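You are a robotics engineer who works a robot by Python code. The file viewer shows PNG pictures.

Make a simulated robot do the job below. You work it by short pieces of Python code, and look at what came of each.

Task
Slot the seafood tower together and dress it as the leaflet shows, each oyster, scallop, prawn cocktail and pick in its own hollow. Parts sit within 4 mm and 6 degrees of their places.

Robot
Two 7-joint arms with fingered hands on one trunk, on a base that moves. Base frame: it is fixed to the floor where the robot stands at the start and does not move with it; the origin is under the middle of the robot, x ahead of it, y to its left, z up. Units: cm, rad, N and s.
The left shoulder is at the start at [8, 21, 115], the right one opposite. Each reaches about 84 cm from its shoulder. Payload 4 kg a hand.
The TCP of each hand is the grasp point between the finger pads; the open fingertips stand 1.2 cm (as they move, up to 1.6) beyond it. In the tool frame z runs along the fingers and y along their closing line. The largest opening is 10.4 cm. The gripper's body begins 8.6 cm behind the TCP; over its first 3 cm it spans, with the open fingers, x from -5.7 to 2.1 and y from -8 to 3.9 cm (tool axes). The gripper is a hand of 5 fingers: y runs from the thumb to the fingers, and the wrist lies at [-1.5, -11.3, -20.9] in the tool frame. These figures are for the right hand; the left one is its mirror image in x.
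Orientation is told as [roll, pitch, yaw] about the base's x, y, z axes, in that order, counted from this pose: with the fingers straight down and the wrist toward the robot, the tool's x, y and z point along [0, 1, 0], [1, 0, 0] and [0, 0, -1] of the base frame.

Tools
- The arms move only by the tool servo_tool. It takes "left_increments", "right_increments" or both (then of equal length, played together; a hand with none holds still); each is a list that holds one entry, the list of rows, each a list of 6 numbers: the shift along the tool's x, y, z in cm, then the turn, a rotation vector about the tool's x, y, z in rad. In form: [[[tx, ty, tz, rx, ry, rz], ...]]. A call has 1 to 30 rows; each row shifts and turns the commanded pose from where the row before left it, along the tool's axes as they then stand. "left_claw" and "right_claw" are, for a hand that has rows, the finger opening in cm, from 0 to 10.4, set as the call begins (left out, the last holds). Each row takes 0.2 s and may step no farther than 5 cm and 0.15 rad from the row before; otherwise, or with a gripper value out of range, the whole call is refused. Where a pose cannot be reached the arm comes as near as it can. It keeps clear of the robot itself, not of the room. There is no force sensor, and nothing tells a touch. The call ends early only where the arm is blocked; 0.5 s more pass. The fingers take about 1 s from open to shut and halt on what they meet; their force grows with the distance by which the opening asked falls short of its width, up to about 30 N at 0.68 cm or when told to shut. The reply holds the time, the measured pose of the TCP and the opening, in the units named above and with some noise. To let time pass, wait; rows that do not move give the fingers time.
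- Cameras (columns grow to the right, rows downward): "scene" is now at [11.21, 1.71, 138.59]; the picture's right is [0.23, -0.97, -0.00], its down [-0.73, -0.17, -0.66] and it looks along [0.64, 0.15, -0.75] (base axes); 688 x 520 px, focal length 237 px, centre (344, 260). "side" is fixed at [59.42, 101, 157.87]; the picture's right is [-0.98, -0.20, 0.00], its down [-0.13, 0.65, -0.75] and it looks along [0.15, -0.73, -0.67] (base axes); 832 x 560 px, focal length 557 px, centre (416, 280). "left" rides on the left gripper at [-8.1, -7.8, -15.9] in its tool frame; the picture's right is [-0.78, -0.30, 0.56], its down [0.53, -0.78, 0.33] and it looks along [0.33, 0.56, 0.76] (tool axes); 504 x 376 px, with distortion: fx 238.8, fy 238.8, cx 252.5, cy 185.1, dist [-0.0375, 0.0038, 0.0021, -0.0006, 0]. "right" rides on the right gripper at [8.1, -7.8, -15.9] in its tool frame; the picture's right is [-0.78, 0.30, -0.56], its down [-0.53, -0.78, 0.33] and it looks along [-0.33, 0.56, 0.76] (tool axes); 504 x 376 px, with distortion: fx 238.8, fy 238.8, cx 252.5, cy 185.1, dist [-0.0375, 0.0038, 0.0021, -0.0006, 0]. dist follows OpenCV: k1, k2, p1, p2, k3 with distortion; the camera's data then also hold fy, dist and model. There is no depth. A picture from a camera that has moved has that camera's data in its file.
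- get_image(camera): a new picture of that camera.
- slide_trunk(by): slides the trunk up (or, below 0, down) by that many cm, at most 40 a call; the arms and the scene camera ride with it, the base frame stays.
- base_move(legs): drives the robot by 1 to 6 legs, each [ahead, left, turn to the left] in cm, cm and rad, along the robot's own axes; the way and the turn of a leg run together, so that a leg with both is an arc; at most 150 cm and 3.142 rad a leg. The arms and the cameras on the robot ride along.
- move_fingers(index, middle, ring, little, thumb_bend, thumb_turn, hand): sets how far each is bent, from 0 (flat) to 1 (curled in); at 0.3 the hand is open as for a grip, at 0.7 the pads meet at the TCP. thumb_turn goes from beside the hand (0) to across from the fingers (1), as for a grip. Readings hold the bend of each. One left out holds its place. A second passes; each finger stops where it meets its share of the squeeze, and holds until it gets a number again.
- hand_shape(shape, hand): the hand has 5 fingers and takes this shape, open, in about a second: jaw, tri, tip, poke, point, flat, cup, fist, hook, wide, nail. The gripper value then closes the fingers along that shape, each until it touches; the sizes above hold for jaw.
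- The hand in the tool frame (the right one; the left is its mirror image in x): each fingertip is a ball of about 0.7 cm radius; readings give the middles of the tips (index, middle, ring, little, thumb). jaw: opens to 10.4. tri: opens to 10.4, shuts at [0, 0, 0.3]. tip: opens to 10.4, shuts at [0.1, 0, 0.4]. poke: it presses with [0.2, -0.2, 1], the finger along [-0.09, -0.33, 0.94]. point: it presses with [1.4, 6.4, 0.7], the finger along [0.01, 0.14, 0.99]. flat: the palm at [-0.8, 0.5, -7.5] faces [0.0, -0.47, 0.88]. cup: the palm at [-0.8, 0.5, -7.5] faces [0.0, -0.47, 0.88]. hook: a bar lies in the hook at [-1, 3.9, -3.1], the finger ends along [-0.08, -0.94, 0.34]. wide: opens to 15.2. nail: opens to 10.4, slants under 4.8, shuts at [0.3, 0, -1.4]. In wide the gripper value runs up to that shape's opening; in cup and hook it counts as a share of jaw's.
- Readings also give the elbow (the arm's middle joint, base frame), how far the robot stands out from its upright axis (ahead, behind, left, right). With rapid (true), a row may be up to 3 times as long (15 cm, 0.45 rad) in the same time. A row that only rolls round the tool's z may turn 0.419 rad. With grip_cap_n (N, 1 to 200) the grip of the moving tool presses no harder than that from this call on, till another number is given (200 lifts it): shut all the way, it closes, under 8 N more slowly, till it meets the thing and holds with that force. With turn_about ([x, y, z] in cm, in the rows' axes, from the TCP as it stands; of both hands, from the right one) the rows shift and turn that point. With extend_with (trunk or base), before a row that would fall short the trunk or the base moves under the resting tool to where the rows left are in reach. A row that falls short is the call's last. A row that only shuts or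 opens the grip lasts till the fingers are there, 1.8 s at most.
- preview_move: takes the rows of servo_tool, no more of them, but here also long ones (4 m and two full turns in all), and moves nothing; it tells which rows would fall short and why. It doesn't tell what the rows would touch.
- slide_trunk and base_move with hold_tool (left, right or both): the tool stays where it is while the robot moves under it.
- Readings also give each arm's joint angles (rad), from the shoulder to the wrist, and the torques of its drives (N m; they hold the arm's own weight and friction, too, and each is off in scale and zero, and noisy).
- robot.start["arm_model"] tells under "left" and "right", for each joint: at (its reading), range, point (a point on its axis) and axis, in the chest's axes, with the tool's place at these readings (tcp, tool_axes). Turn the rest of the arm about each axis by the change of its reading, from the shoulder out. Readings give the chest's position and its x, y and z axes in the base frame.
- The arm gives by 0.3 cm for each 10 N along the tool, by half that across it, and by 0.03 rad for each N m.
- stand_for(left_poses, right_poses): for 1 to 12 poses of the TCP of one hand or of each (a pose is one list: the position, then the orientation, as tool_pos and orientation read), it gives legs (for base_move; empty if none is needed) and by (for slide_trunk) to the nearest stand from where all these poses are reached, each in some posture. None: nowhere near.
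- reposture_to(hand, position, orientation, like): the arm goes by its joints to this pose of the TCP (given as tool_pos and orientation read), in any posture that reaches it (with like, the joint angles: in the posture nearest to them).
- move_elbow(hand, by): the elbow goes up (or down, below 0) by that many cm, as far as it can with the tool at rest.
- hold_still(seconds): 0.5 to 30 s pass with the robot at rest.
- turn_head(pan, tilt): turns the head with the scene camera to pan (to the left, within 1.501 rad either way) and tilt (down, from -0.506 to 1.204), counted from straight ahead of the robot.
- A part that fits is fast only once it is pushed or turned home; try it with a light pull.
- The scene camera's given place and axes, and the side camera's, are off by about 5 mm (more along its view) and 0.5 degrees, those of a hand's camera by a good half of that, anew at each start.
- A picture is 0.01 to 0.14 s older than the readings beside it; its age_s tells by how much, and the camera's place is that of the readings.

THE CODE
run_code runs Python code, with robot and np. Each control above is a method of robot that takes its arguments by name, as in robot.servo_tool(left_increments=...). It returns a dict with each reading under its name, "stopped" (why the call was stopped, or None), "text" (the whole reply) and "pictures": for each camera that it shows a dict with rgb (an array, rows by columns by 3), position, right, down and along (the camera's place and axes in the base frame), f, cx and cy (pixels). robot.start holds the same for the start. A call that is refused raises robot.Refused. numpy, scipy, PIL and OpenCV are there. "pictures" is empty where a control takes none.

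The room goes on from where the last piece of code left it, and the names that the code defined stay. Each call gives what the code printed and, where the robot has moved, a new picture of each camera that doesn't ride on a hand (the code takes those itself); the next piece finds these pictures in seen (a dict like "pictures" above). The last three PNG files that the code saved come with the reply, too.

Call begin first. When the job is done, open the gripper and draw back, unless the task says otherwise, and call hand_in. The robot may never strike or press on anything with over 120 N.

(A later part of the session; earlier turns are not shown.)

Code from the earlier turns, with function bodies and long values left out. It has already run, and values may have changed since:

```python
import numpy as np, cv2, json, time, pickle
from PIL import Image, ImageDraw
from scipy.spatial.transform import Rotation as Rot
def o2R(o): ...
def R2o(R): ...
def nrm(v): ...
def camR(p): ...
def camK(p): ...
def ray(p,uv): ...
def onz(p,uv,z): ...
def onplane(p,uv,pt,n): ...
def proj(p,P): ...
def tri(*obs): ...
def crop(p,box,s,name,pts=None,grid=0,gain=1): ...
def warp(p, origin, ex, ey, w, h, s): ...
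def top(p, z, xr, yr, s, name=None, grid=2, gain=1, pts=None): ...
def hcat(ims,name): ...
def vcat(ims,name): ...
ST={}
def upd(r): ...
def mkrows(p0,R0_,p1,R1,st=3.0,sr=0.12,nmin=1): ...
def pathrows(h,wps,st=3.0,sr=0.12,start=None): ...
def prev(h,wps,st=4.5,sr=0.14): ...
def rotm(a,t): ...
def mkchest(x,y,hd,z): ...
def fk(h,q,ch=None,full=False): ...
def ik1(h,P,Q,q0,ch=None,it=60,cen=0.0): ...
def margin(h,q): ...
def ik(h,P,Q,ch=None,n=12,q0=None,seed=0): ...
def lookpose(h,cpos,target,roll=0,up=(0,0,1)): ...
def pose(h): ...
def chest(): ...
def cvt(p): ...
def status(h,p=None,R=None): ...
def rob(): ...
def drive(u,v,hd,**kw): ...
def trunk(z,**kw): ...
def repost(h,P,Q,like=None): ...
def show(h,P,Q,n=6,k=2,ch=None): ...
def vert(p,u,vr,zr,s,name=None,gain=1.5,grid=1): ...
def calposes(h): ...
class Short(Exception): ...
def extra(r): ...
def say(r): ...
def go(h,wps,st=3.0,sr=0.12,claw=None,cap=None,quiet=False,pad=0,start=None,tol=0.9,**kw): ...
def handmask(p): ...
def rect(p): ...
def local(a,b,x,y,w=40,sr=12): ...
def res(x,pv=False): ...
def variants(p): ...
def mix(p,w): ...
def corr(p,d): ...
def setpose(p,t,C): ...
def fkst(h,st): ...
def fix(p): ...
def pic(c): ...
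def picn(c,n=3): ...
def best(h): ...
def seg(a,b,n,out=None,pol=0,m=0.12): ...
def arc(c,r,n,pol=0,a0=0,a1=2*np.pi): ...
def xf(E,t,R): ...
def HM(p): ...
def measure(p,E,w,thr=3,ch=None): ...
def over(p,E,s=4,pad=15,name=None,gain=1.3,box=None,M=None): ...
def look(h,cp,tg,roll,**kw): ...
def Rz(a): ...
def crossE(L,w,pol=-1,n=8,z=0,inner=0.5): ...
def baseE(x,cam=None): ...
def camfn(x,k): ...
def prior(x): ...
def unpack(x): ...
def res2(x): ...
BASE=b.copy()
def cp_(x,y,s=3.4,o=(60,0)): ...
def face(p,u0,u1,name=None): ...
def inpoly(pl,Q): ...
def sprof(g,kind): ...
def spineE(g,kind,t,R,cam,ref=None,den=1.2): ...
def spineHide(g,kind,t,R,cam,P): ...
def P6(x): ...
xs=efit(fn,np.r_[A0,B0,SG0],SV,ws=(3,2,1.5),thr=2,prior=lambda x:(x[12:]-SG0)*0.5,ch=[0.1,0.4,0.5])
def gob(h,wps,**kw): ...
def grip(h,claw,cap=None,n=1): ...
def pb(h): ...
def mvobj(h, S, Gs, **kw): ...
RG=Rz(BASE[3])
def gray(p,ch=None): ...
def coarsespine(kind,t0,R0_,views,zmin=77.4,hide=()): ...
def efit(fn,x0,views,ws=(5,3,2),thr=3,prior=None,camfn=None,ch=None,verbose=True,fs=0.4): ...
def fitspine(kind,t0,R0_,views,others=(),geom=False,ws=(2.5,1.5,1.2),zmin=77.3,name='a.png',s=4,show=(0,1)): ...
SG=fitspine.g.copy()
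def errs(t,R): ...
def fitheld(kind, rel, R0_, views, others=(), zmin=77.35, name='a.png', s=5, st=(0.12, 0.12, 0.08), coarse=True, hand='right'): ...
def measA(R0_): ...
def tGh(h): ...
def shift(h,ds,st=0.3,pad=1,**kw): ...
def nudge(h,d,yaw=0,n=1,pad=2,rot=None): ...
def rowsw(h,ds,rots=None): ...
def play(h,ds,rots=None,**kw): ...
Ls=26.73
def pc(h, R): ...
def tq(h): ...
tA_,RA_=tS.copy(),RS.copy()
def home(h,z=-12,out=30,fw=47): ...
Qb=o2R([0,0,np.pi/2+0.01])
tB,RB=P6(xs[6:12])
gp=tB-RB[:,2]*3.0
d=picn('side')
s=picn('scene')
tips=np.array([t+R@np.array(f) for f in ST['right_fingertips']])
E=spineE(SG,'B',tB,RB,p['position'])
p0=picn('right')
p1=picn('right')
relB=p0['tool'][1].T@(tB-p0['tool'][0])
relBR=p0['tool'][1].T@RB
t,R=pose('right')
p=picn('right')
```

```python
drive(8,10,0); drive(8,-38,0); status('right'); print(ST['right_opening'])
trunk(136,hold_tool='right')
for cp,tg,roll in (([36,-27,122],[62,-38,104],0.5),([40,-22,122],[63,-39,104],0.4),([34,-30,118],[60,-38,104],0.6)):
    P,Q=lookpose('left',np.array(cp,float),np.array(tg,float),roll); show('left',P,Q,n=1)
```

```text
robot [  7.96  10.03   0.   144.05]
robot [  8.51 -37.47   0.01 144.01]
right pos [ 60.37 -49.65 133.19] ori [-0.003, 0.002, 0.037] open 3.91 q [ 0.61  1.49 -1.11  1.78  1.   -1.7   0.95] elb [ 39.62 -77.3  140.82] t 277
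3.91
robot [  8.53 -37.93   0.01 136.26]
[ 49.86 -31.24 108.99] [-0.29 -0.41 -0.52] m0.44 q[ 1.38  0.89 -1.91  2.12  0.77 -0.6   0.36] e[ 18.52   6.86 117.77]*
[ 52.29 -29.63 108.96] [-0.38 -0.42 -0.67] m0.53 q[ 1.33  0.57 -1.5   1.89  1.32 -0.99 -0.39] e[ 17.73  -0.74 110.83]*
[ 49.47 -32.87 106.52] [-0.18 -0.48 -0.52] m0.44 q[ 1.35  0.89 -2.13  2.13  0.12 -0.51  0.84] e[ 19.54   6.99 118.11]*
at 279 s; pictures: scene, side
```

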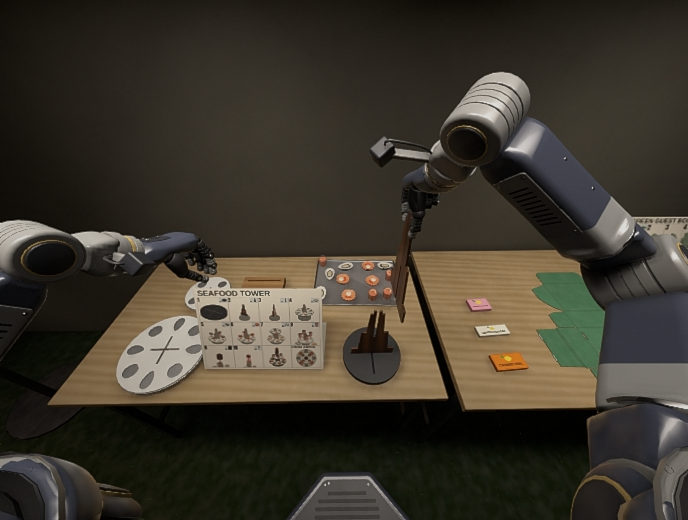

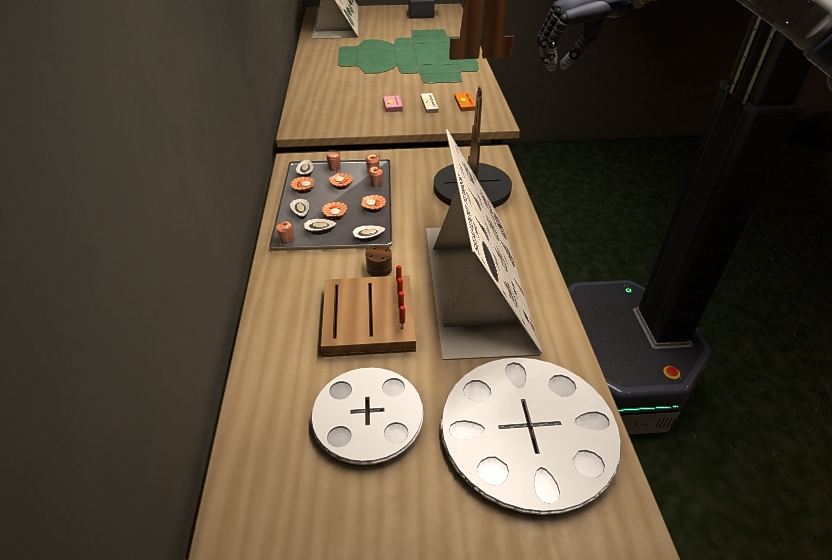

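```python
open('/workdir/s.py','a').write('''
def fit2(rel,RB0,A0,views,name='a.png',s=5,st=(0.12,0.12,0.08),coarse=True,hand='right',box=None,freeA=0.05,ws=(2.5,1.5,1.2)):
    tt,TR=[p for p in views if p['cam']==hand][0]['tool']; t0=tt+TR@rel; n=len(views)
    SB=lambda x:(t0+x[:3],Rot.from_rotvec(x[3:6]).as_matrix()@RB0)
    a0=A0[0]+A0[1][:,2]*SG[10]
    def SA(x):
        R=Rot.from_rotvec(x[9:12]).as_matrix()@A0[1]; return a0+x[6:9]-R[:,2]*SG[10],R
    x=np.zeros(12+6*n); st=np.array(st)
    sig=np.array([([.045]*3+[.001]*3) if p['cam'] in('left','right') else ([.3]*3+[.005]*3) for p in views]).ravel()
    pri=lambda x:np.r_[x[12:]/sig*0.6,x[:3]/st*1.5,x[6:9]/[.06,.06,.03]*1.5,x[9:12]/[.003,freeA,.006]*1.5]
    cf=lambda x,k:corr(views[k],x[12+6*k:18+6*k])
    for stage in (['c','f'] if coarse else ['f']):
        rB=SB(x); rA=SA(x); keep=[]
        def allE(x,k):
            c=views[k]['position']; E=np.vstack([spineE(SGB,'B',*SB(x),c,rB,1.6),spineE(SG,'A',*SA(x),c,rA,1.6)])
            if stage=='c': E[:,9]=-1
            return np.vstack([E,baseE(BASE,c)])
        for k,p in enumerate(views):
            c=p['position']; E=allE(x,k); n0=len(spineE(SGB,'B',*rB,c,None,1.6)); n1=n0+len(spineE(SG,'A',*rA,c,None,1.6)); ok=np.ones(len(E),bool)
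            ok[:n1]=E[:n1,2]>77.4; ok[:n0]&=E[:n0,2]<rB[0][2]-4.2
            ok[n0:]&=~spineHide(SGB,'B',*rB,c,E[n0:,:3]); hA=spineHide(SG,'A',*rA,c,E[:,:3]); hA[n0:n1]=False; ok&=~hA
            if stage=='c':
                ok[n1:]=False
                far=c+(E[:,:3]-c)*3; b1=spineHide(SG,'A',*rA,c,far); b2=spineHide(SGB,'B',*rB,c,far); ok[:n0]&=~b1[:n0]; ok[n0:n1]&=~b2[n0:n1]
            keep.append(ok)
        if stage=='c': x=efit(lambda x,k:allE(x,k)[keep[k]],x,views,ws=(7,4,3),thr=3,prior=lambda x:pri(x)*3,camfn=cf,ch='rg',fs=1.0,verbose=False)
        else: x=efit(lambda x,k:allE(x,k)[keep[k]],x,views,ws=ws,thr=2,prior=pri,camfn=cf)
    B=SB(x);A=SA(x); eu=lambda R:np.round(Rot.from_matrix(R).as_euler('xyz'),4).tolist()
    print('B top',B[0],'bot',B[0]+B[1][:,2]*SGB[10],'rot',eu(B[1]@RGB.T),'dt',x[:3],'| A top',A[0],'rot',eu(A[1]),'cam',np.abs(x[12:]/sig).reshape(n,6).max(1))
    if name:
        im=hcat([over(cf(x,k),allE(x,k)[keep[k]],s if views[k]['cam']!='left' else s*0.7,gain=1.7,pad=6) for k in range(min(n,2))],None)
        if max(im.size)>1800: f=1800/max(im.size); im=im.resize((int(im.width*f),int(im.height*f)),Image.LANCZOS)
        im.save(name)
    return B,A
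def gap(B,A,z):
    # offset of B's axis from A's axis at height z, in the base's axes
    b=B[0]+B[1][:,2]*(z-B[0][2])/B[1][2,2]; a=A[0]+A[1][:,2]*(z-A[0][2])/A[1][2,2]; return (RG.T@(b-a))[:2]
''')
exec(open('/workdir/s.py').read())
SGB=SG.copy(); RGB=RG@Rz(-np.pi/2)
t,R=best('right'); Bs=(t+R@relB,R@relBR)
mvobj('right',Bs,[((tA_+[0,0,Ls+4.5]),RGB),((tA_+[0,0,Ls+2.5]),RGB)],st=1,sr=0.02,pad=2)
P,Q=lookpose('left',np.array([40,-22,122.]),np.array([63,-39,104.]),0.4); go('left',[(P,Q)],pad=2)
VV=[picn('right',2),picn('left',2)]
Bs,As=fit2(relB,RGB,(tA_,RA_),VV); print(gap(Bs,As,103))
```

```text
right pos [ 60.61 -46.62 129.26] ori [-0.027, 0.004, 0.018] open 3.92 err [-0.03  0.18 -0.06] 0.005 q [ 0.49  1.65 -1.12  1.68  1.09 -1.74  1.02] elb [ 42.21 -74.38 137.96] t 280
left pos [ 52.34 -29.6  109.03] ori [-0.382, -0.421, -0.668] open 0.41 err [0.05 0.03 0.07] 0.002 q [ 1.34  0.75 -1.62  1.9   1.43 -0.83 -0.34] elb [ 18.62   3.44 114.19] t 283
fit n [276, 297] mad [0.13 0.22]
B top [ 60.38 -46.78 131.84] bot [ 60.29 -46.45 105.11] rot [0.0125, 0.0035, -0.0053] dt [ 0.01 -0.03 -0.03] | A top [ 60.48 -46.84 102.71] rot [0.0022, -0.0002, 0.0202] cam [1.22 1.19]
[-0.19  0.42]
at 283 s; pictures: scene, side, a.png
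```

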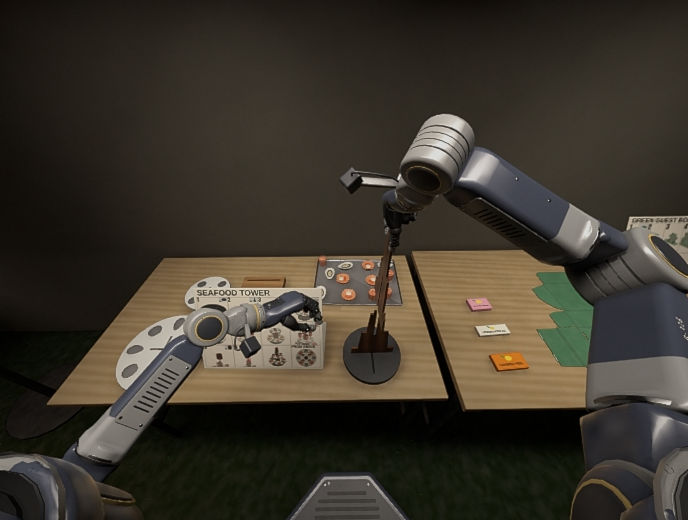

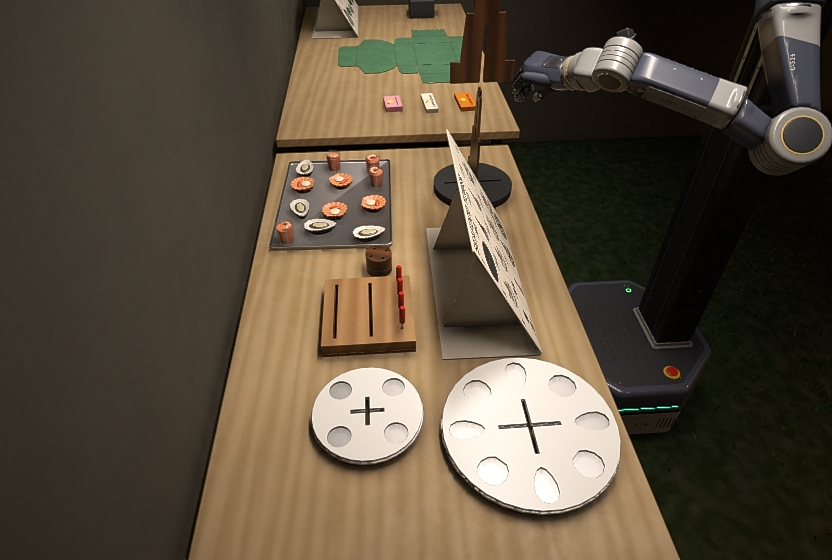

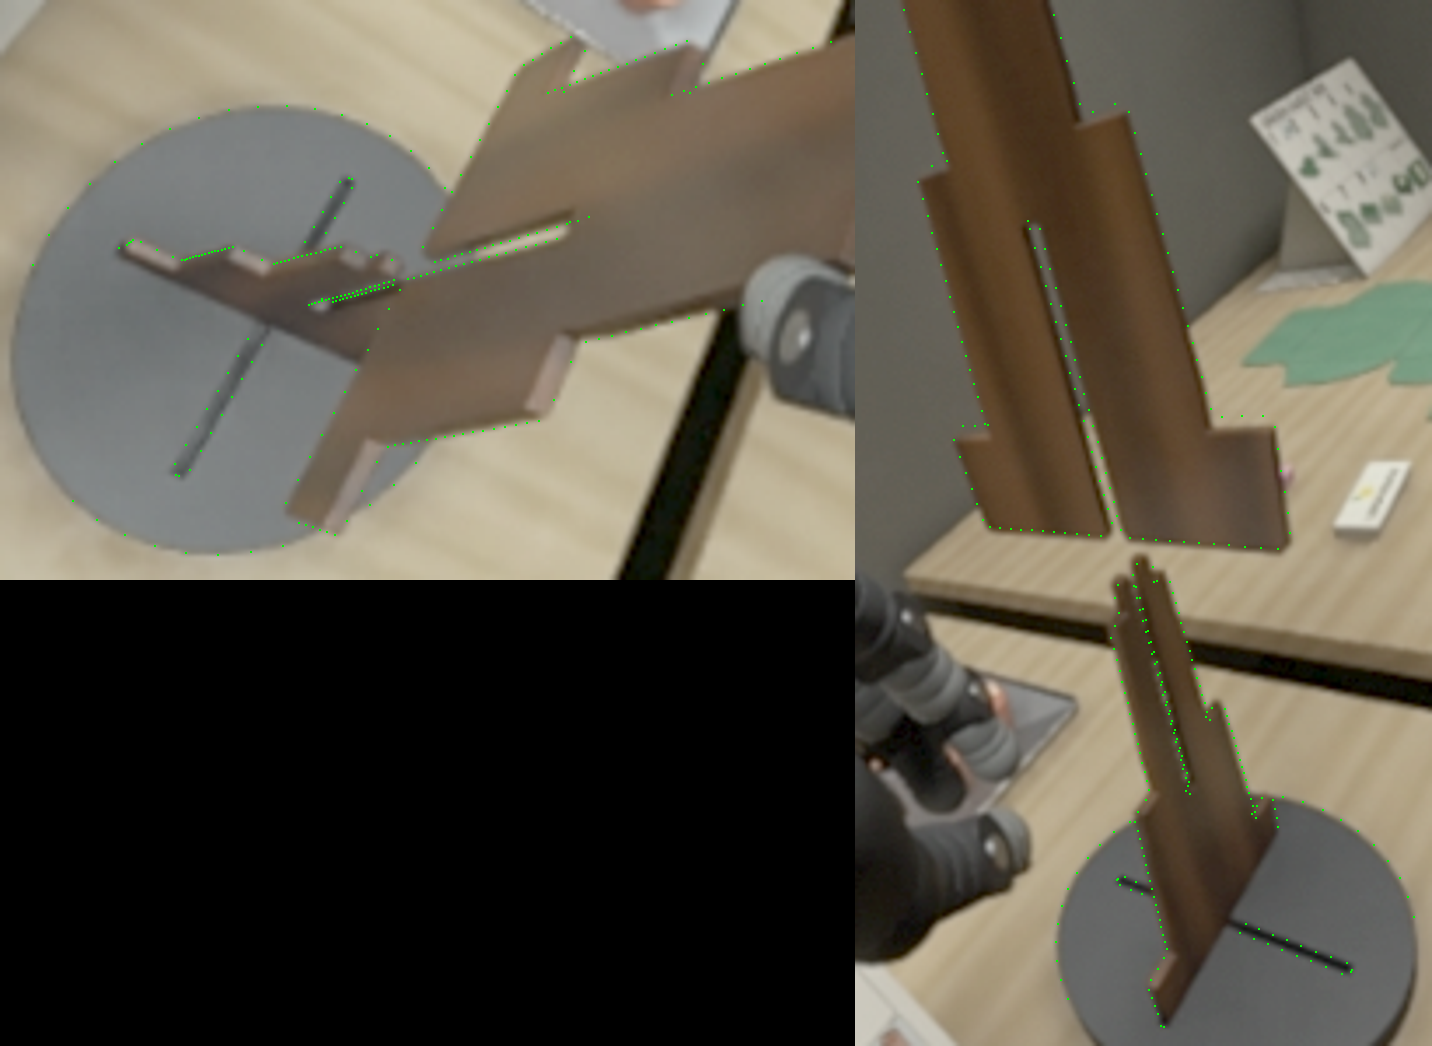

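```python
def fn(x,k): return spineE(SG+x[6:],'B',Bs[0]+x[:3],Rot.from_rotvec(x[3:6]).as_matrix()@Bs[1],VV[k]['position'],Bs,2.5)
x=efit(fn,np.r_[np.zeros(13),-0.4,-0.3,0,0,-0.1,0],VV,ws=(4,2.5,1.5),prior=lambda x:np.r_[x[:3]*15,x[6:]*1.0]); print(x[:6],SG+x[6:])
hcat([over(VV[1],fn(x,1),5,gain=1.7),over(VV[0],fn(x,0),5,gain=1.7)],'a.png')
```

```text
fit n [215, 200] mad [0.14 0.14]
[-0.03 -0.05 -0.01 -0.   -0.    0.  ] [  0.49   7.5    5.29   4.4    2.85   2.2    1.28 -22.26 -11.85  -1.6  -27.19 -14.24   0.82]
at 283 s; pictures: a.png
```

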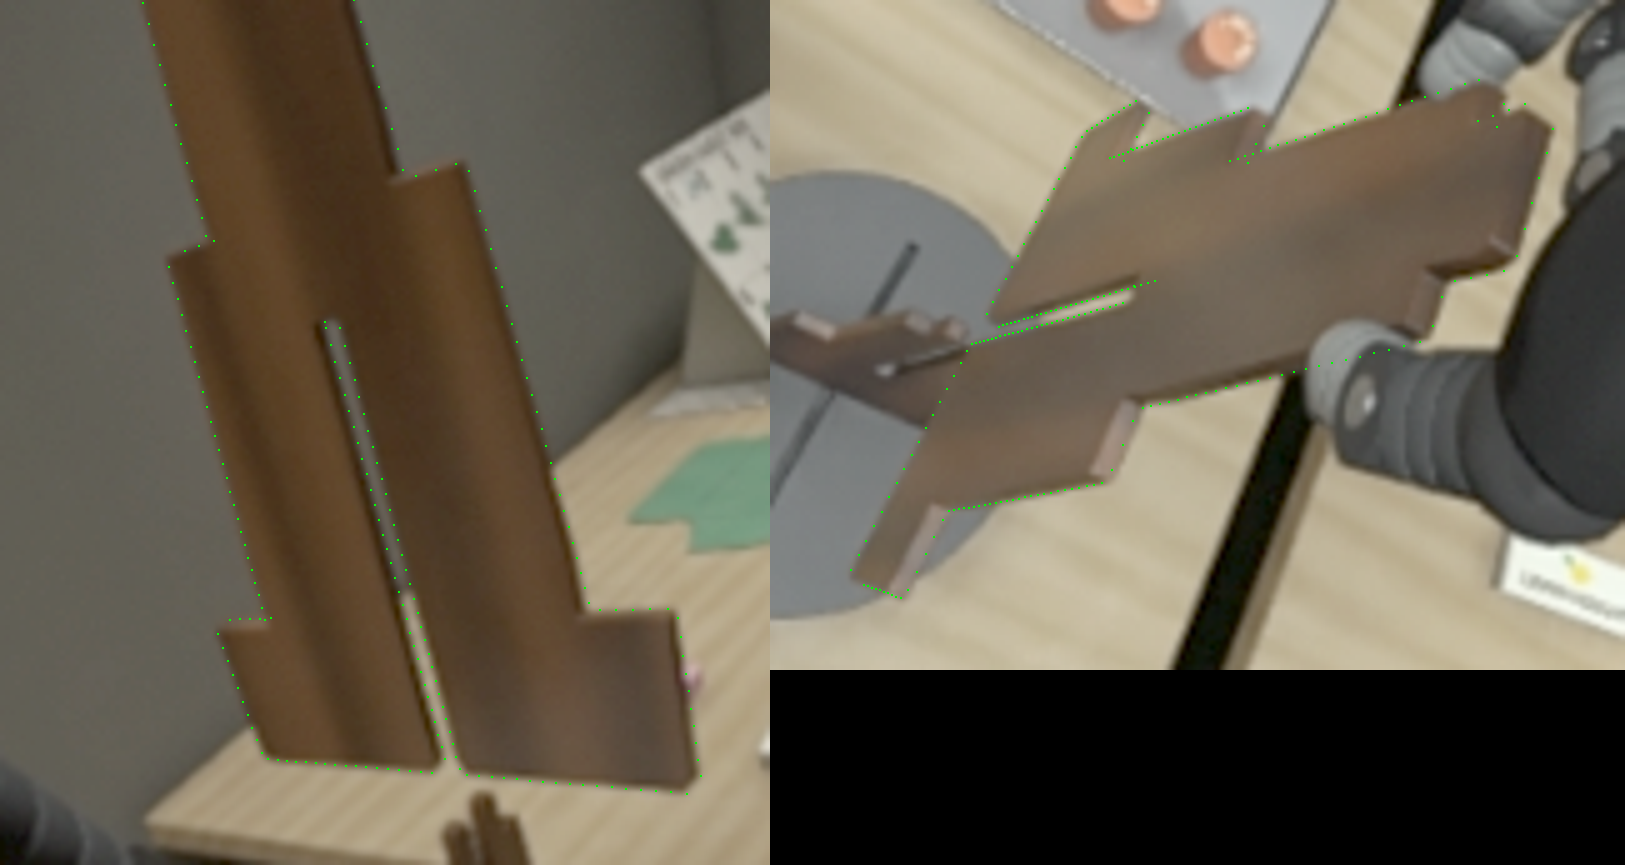

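```python
SGB=np.array([0.5,7.5,5.25,4.4,2.83,2.2,1.28,-22.24,-11.87,-1.6,-27.19,-14.3,0.8]); SG=SGB.copy(); SG[11]=-14.4; Ls=27.19
tA_=As[0]+As[1][:,2]*0.46; RA_=As[1]
Bs,As=fit2(relB,Bs[1],(tA_,RA_),VV,coarse=False,name=None); print(gap(Bs,As,103))
def measB(name='a.png',coarse=True):
    global Bs,As,VV
    VV=[picn('right',2),picn('left',2)]; t,R=VV[0]['tool']
    Bs,As=fit2(relB,R@measB.relR,As,VV,name=name,coarse=coarse); measB.relR=R.T@Bs[1]
    zb=(Bs[0]+Bs[1][:,2]*SGB[10])[2]; print('zb %.2f gap at A top'%zb,gap(Bs,As,103.2),'at B foot',gap(Bs,As,zb)); return zb
measB.relR=VV[0]['tool'][1].T@Bs[1]
mvobj('right',Bs,[(As[0]+[0,0,Ls+1.6],RGB),(As[0]+[0,0,Ls+0.5],RGB)],st=0.4,sr=0.01,pad=2,quiet=True)
zb=measB()
```

```text
fit n [272, 310] mad [0.12 0.19]
B top [ 60.37 -46.76 131.89] bot [ 60.38 -46.55 104.7 ] rot [0.0077, -0.0005, -0.0013] dt [-0.   -0.01  0.02] | A top [ 60.49 -46.85 103.17] rot [0.0024, 0.0001, 0.0215] cam [1.2  0.83]
[-0.1   0.31]
fit n [280, 312] mad [0.15 0.18]
B top [ 60.55 -46.86 130.84] bot [ 60.57 -46.92 103.65] rot [-0.0024, -0.0006, -0.0006] dt [-0.02 -0.02  0.  ] | A top [ 60.48 -46.85 103.17] rot [0.0024, -0.0004, 0.0225] cam [1.01 1.05]
zb 103.65 gap at A top [ 0.08 -0.08] at B foot [ 0.08 -0.08]
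at 284 s; pictures: scene, side, a.png
```

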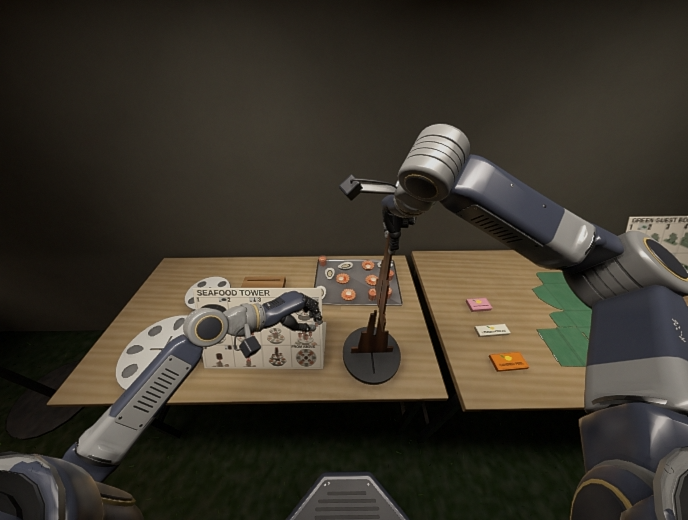

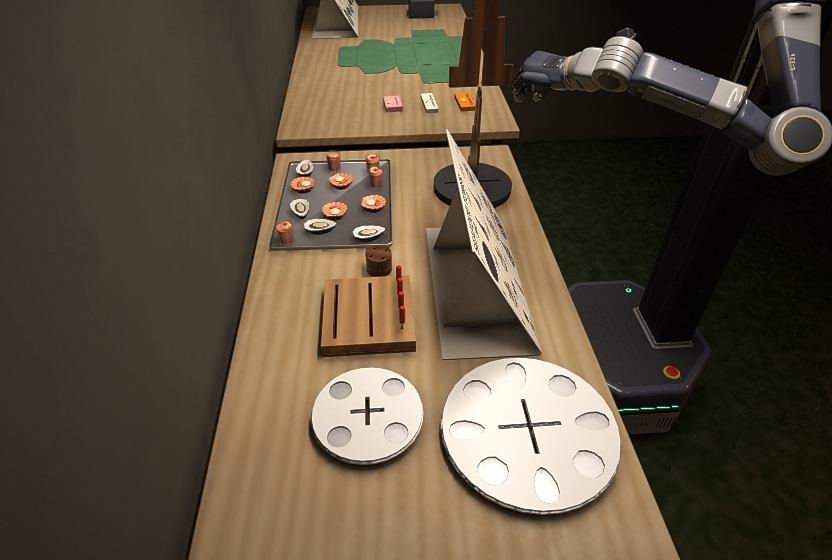

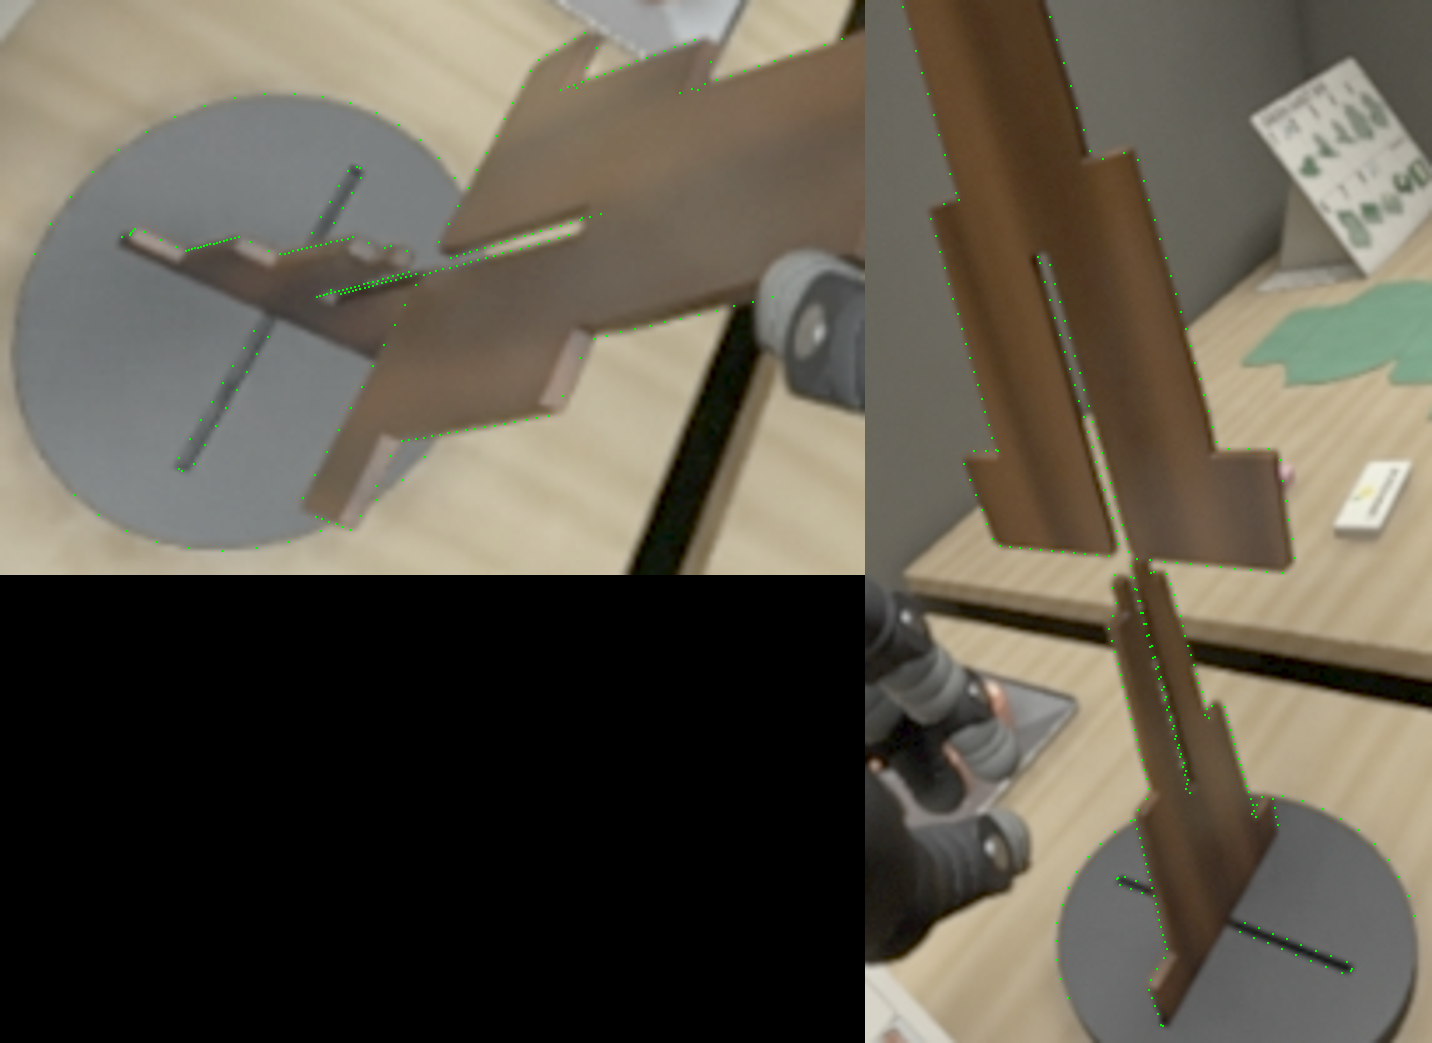

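```python
open('/workdir/v.py','a').write('''
def down(h,dist,step=0.4,lat=(0,0),lim=0.27,nr=2,verbose=True):
    z0=best(h)[0][2]; T0=tq(h); n=int(np.ceil(dist/step-1e-6)); d=dist/n; lags=[]
    for i in range(n):
        play(h,[[lat[0]/n/nr,lat[1]/n/nr,-d/nr]]*nr+[[0,0,0]]); z=best(h)[0][2]; lag=z-(z0-d*(i+1)); lags.append(lag)
        if lag>lim: print('CONTACT at z %.2f'%z,np.array(lags),tq(h)-T0); return False
    if verbose: print('down to %.2f'%z,np.array(lags),tq(h)-T0)
    return True
''')
exec(open('/workdir/v.py').read())
ok=down('right',1.2,lat=(-0.05,0.05)); zb=measB()
if ok: ok=down('right',4,step=0.8); zb=measB()
```

```text
down to 127.09 [0.02 0.05 0.08] [ 0.51 -0.34 -0.13  0.16 -0.08 -0.02  0.04]
Traceback (most recent call last):
  File "code73", line 12, in <module>
    ok=down('right',1.2,lat=(-0.05,0.05)); zb=measB()
                                              ~~~~~^^
  File "code72", line 8, in measB
    Bs,As=fit2(relB,R@measB.relR,As,VV,name=name,coarse=coarse); measB.relR=R.T@Bs[1]
          ~~~~^^^^^^^^^^^^^^^^^^^^^^^^^^^^^^^^^^^^^^^^^^^^^^^^^
ValueError: could not convert string to float: 'rg'
at 287 s; pictures: scene, side
```

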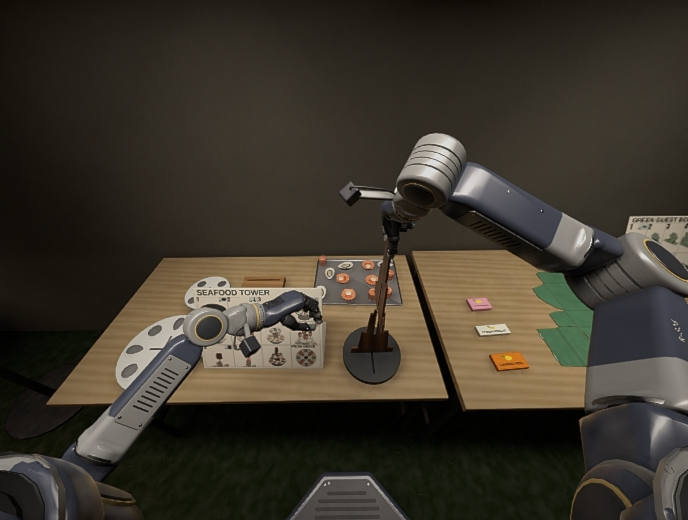

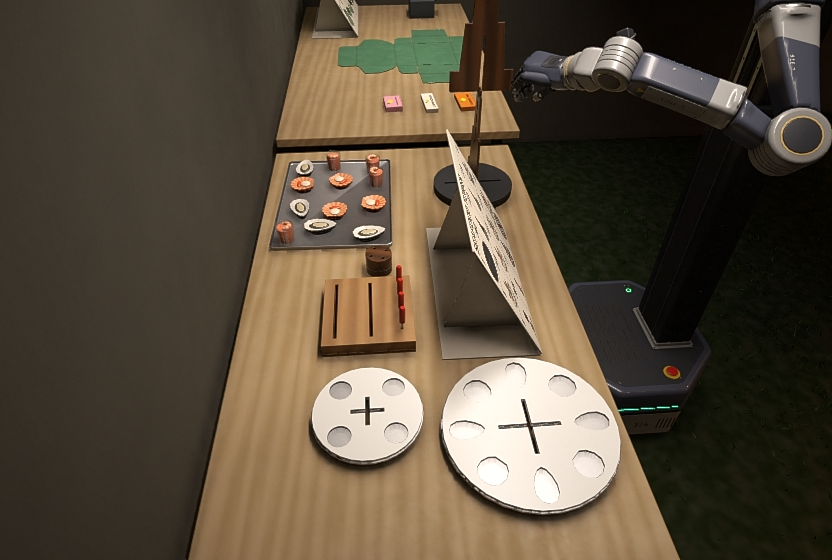

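```python
exec(open('/workdir/s.py').read())
zb=measB()
g=gap(Bs,As,103.2)
ok=down('right',5,step=1.0,lat=-g*0.7); zb=measB()
if ok:
    g=gap(Bs,As,103.2); ok=down('right',zb-90.8,step=1.0,lat=-g*0.7); zb=measB()
```

```text
fit n [272, 306] mad [0.12 0.2 ]
B top [ 60.49 -46.76 129.72] bot [ 60.45 -46.67 102.53] rot [0.0033, 0.0017, -0.0059] dt [-0.01 -0.02  0.01] | A top [ 60.51 -46.86 103.17] rot [0.0026, 0.0003, 0.0232] cam [0.94 1.38]
zb 102.53 gap at A top [-0.06  0.19] at B foot [-0.06  0.19]
down to 122.11 [ 0.04 -0.03 -0.05 -0.07  0.01] [-0.64  0.53  0.82  0.84  0.03 -0.07 -0.02]
fit n [264, 285] mad [0.12 0.19]
B top [ 60.67 -46.96 124.72] bot [ 60.6  -47.29  97.53] rot [-0.0119, 0.0026, -0.0065] dt [-0.01 -0.02 -0.01] | A top [ 60.6  -46.86 103.17] rot [0.0028, 0.0032, 0.0233] cam [0.89 1.41]
zb 97.53 gap at A top [ 0.   -0.36] at B foot [ 0.   -0.44]
down to 115.32 [-0.07 -0.1  -0.14 -0.13 -0.08  0.01 -0.07] [ 0.19 -0.05 -0.89  1.3  -0.07  0.02  0.05]
fit n [206, 211] mad [0.13 0.22]
B top [ 60.68 -46.64 117.93] bot [ 60.71 -46.85  90.74] rot [-0.0078, -0.0011, -0.0065] dt [ 0.02 -0.   -0.  ] | A top [ 60.52 -46.85 103.17] rot [0.0023, 0.0003, 0.0236] cam [1.34 1.82]
zb 90.74 gap at A top [0.18 0.09] at B foot [ 0.2  -0.04]
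at 296 s; pictures: scene, side, a.png
```

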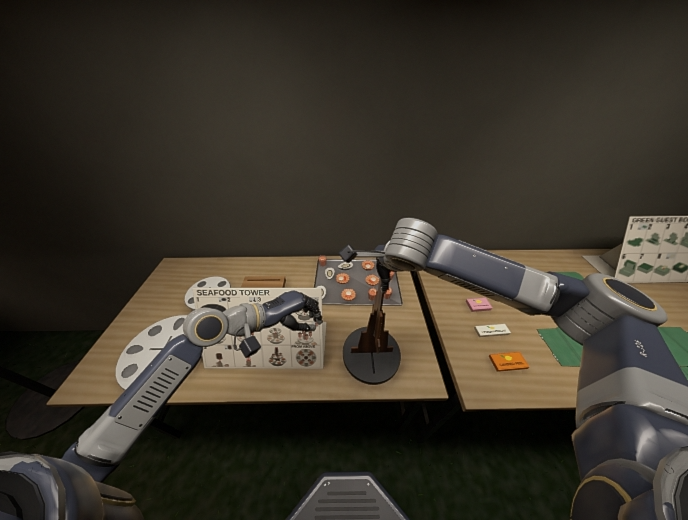

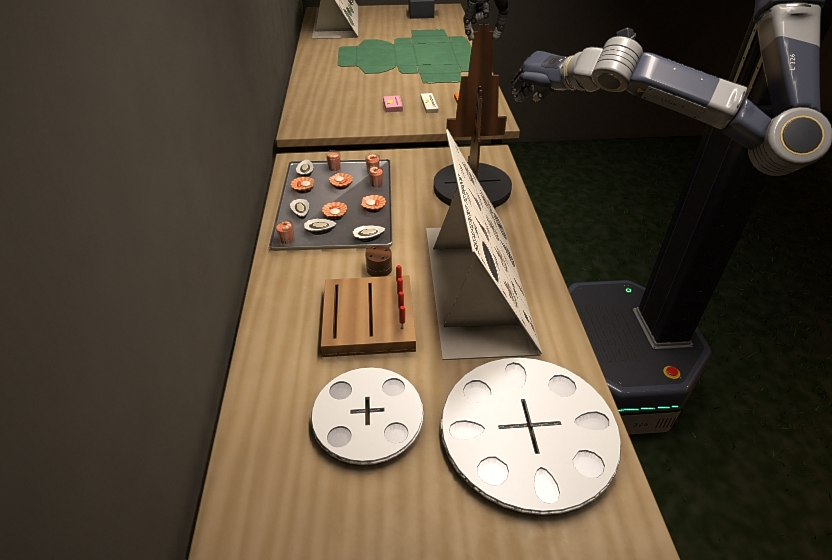

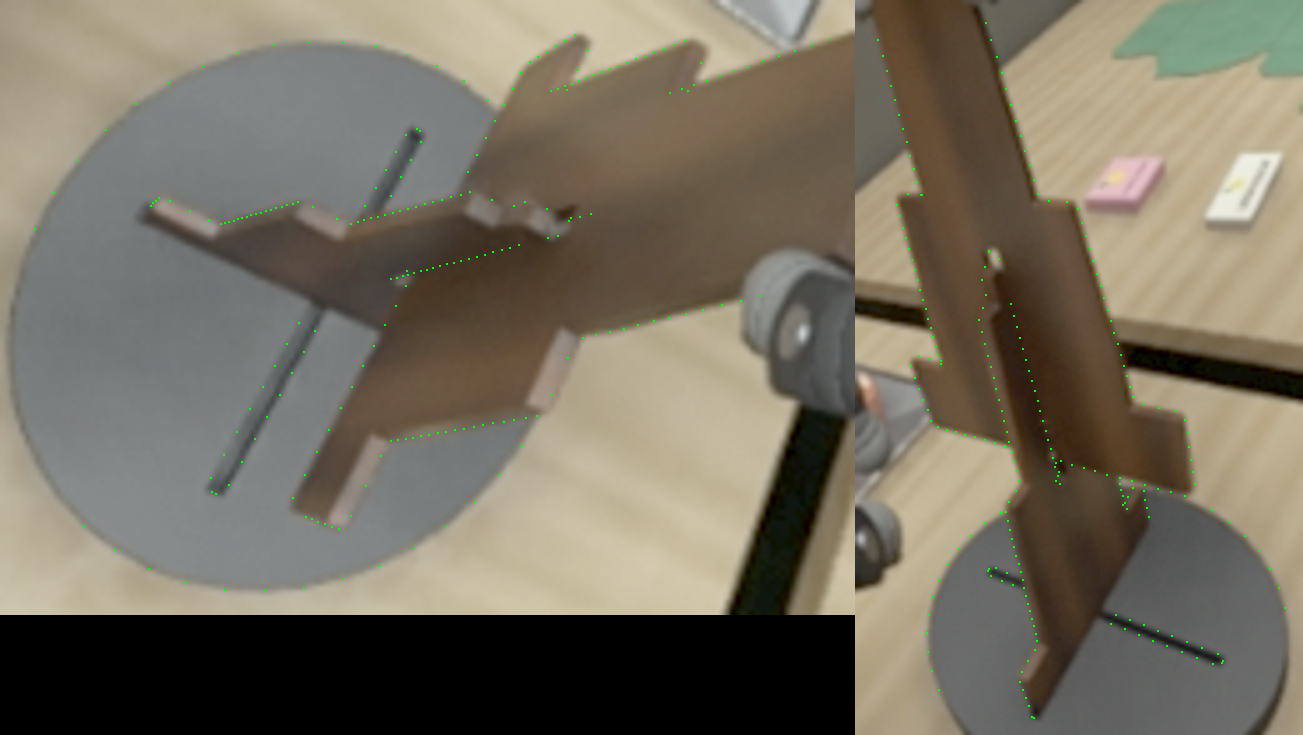

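```python
ok=down('right',1.2,step=0.4,lat=(-0.15,-0.04)); zb=measB()
if ok:
    g=gap(Bs,As,zb); ok=down('right',1.6,step=0.4,lat=(-g[0]*0.7,0)); zb=measB()
```

```text
down to 114.19 [ 0.02 -0.09  0.08] [-0.31 -1.04  1.08 -0.8   0.01  0.07 -0.08]
fit n [216, 205] mad [0.12 0.21]
B top [ 60.46 -46.65 116.81] bot [ 60.46 -46.85  89.62] rot [-0.0072, -0.0002, -0.0077] dt [ 0.03  0.01 -0.01] | A top [ 60.59 -46.84 103.17] rot [0.0021, 0.0032, 0.0247] cam [1.51 1.78]
zb 89.62 gap at A top [-0.12  0.09] at B foot [-0.08 -0.03]
down to 112.52 [-0.05  0.   -0.06 -0.08] [ 0.27 -0.06 -0.59  0.51  0.05 -0.05  0.05]
fit n [214, 201] mad [0.11 0.21]
B top [ 60.63 -46.66 115.14] bot [ 60.5  -46.86  87.95] rot [-0.0073, 0.0046, -0.0087] dt [ 0.   -0.02  0.01] | A top [ 60.64 -46.83 103.16] rot [0.0018, 0.0053, 0.0252] cam [0.78 1.55]
zb 87.95 gap at A top [-0.07  0.09] at B foot [-0.06 -0.05]
at 302 s; pictures: scene, side, a.png
```

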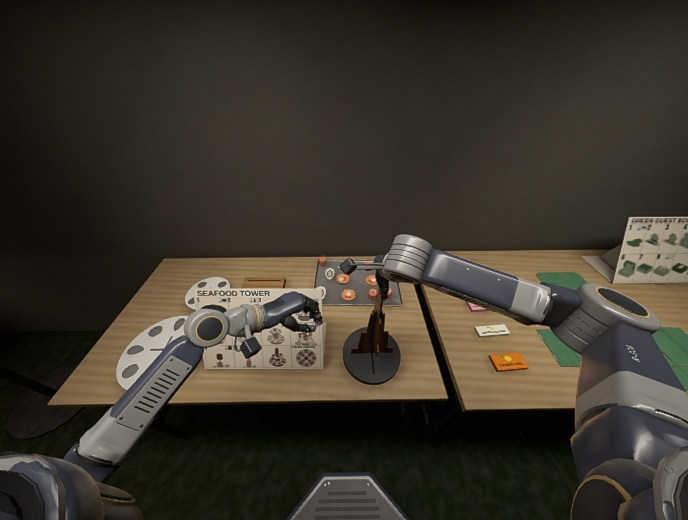

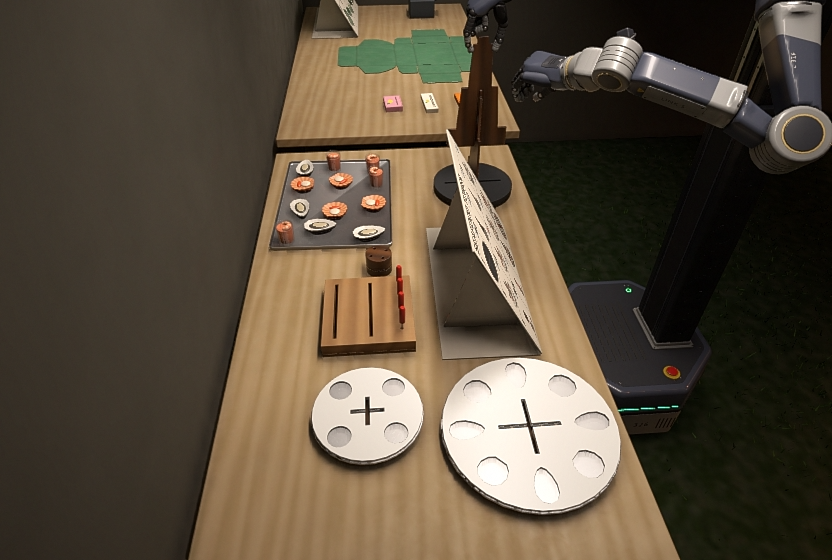

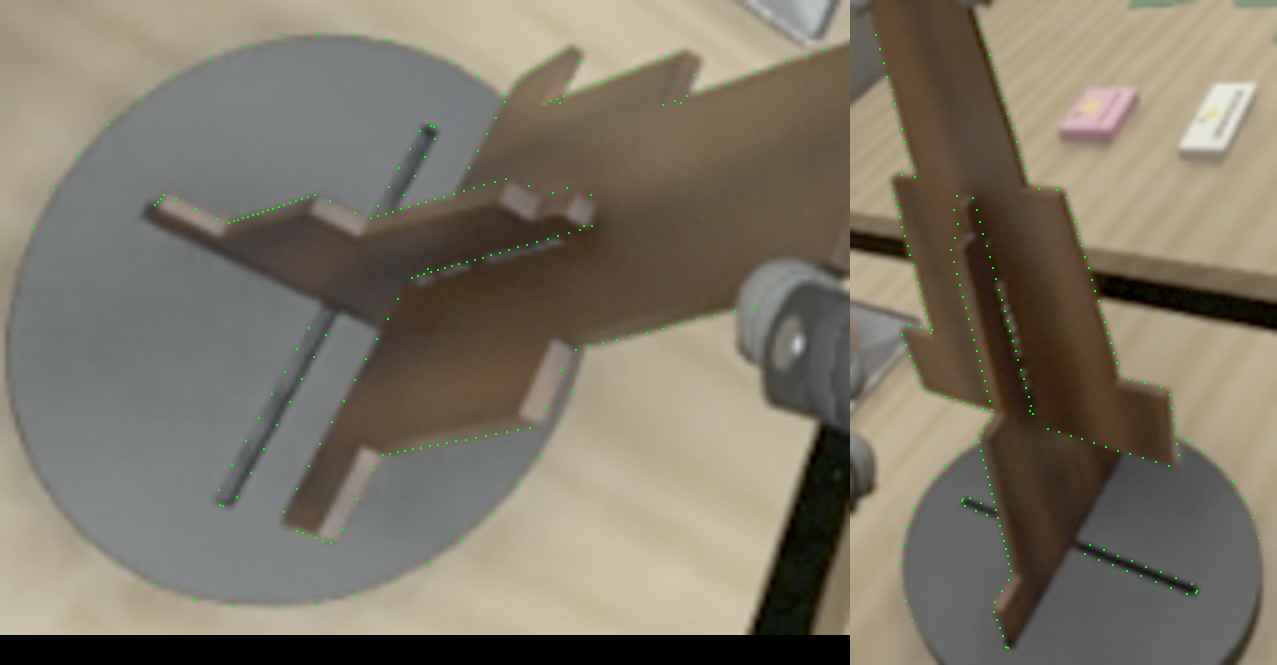

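```python
def errsB():
    b=Bs[0]+Bs[1][:,2]*SGB[10]; e=[RG.T@(b+s*7.5*Bs[1][:,1]-BASE[:3]) for s in(1,-1)]
    o=np.array([e[0][1],e[1][1],(e[0][0]+e[1][0])/2,e[0][2],e[1][2]]); print('far v, near v, u, heights',o); return o
nudge('right',[0,-0.08,-0.5],yaw=0.008,n=2,pad=0)
ok=down('right',zb-0.5-77.85,step=1.0); zb=measB(); e=errsB()
```

```text
down to 102.46 [-0.02 -0.05 -0.06  0.09 -0.03 -0.07 -0.01 -0.02 -0.12  0.04] [-0.39 -0.42 -0.32  1.97  0.02  0.01  0.1 ]
fit n [178, 168] mad [0.14 0.21]
B top [ 60.57 -46.65 105.08] bot [ 60.38 -46.59  77.89] rot [0.0023, 0.0072, -0.0012] dt [ 0.   -0.01 -0.  ] | A top [ 60.73 -46.83 103.16] rot [0.0017, 0.0089, 0.0241] cam [1.59 1.01]
zb 77.89 gap at A top [-0.17  0.18] at B foot [-0.12  0.2 ]
far v, near v, u, heights [ 0.17  0.18 -0.17  0.5   0.61]
at 310 s; pictures: scene, side, a.png
```

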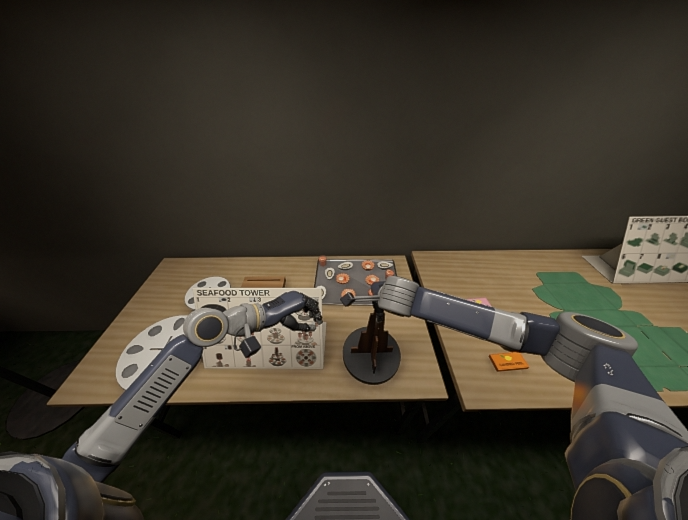

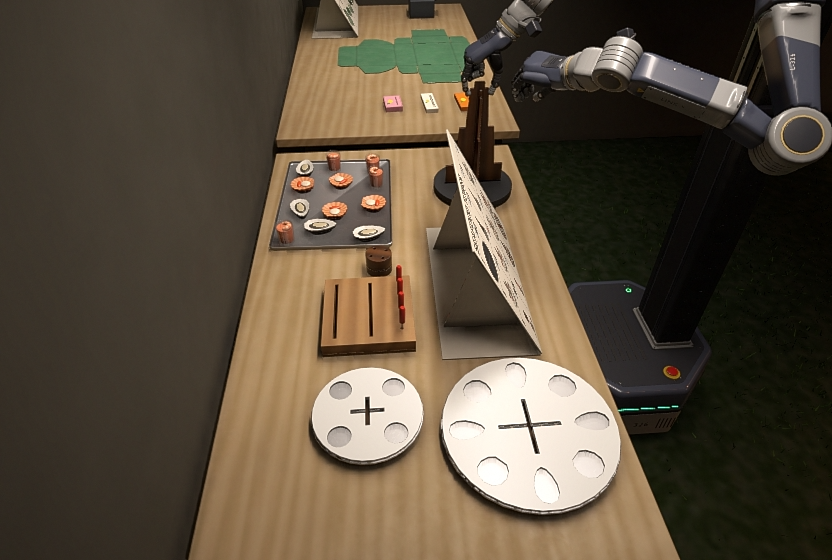

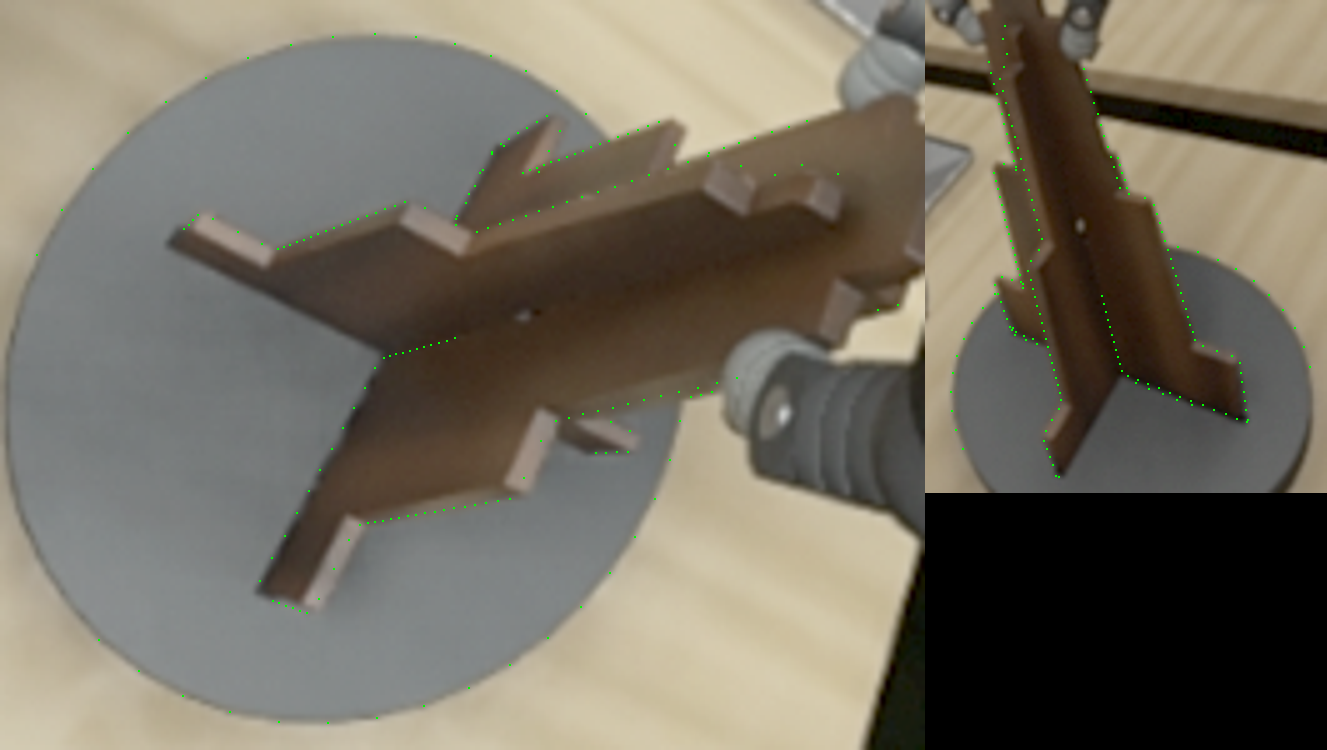

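```python
ok=down('right',1.2,step=0.3,lat=(0.06,-0.06)); zb=measB(coarse=False); e=errsB()
```

```text
down to 101.19 [-0.02 -0.03 -0.07 -0.07] [ 0.67 -0.18  0.3   0.32 -0.1  -0.06  0.  ]
fit n [156, 142] mad [0.21 0.24]
B top [ 60.74 -46.64 103.81] bot [ 60.25 -46.33  76.63] rot [0.011, 0.0183, -0.017] dt [-0.03 -0.    0.  ] | A top [ 60.99 -46.82 103.16] rot [0.0018, 0.0181, 0.0234] cam [0.96 0.92]
zb 76.63 gap at A top [-0.25  0.19] at B foot [-0.24  0.46]
far v, near v, u, heights [ 0.31  0.56 -0.29 -0.84 -0.57]
at 313 s; pictures: scene, side, a.png
```

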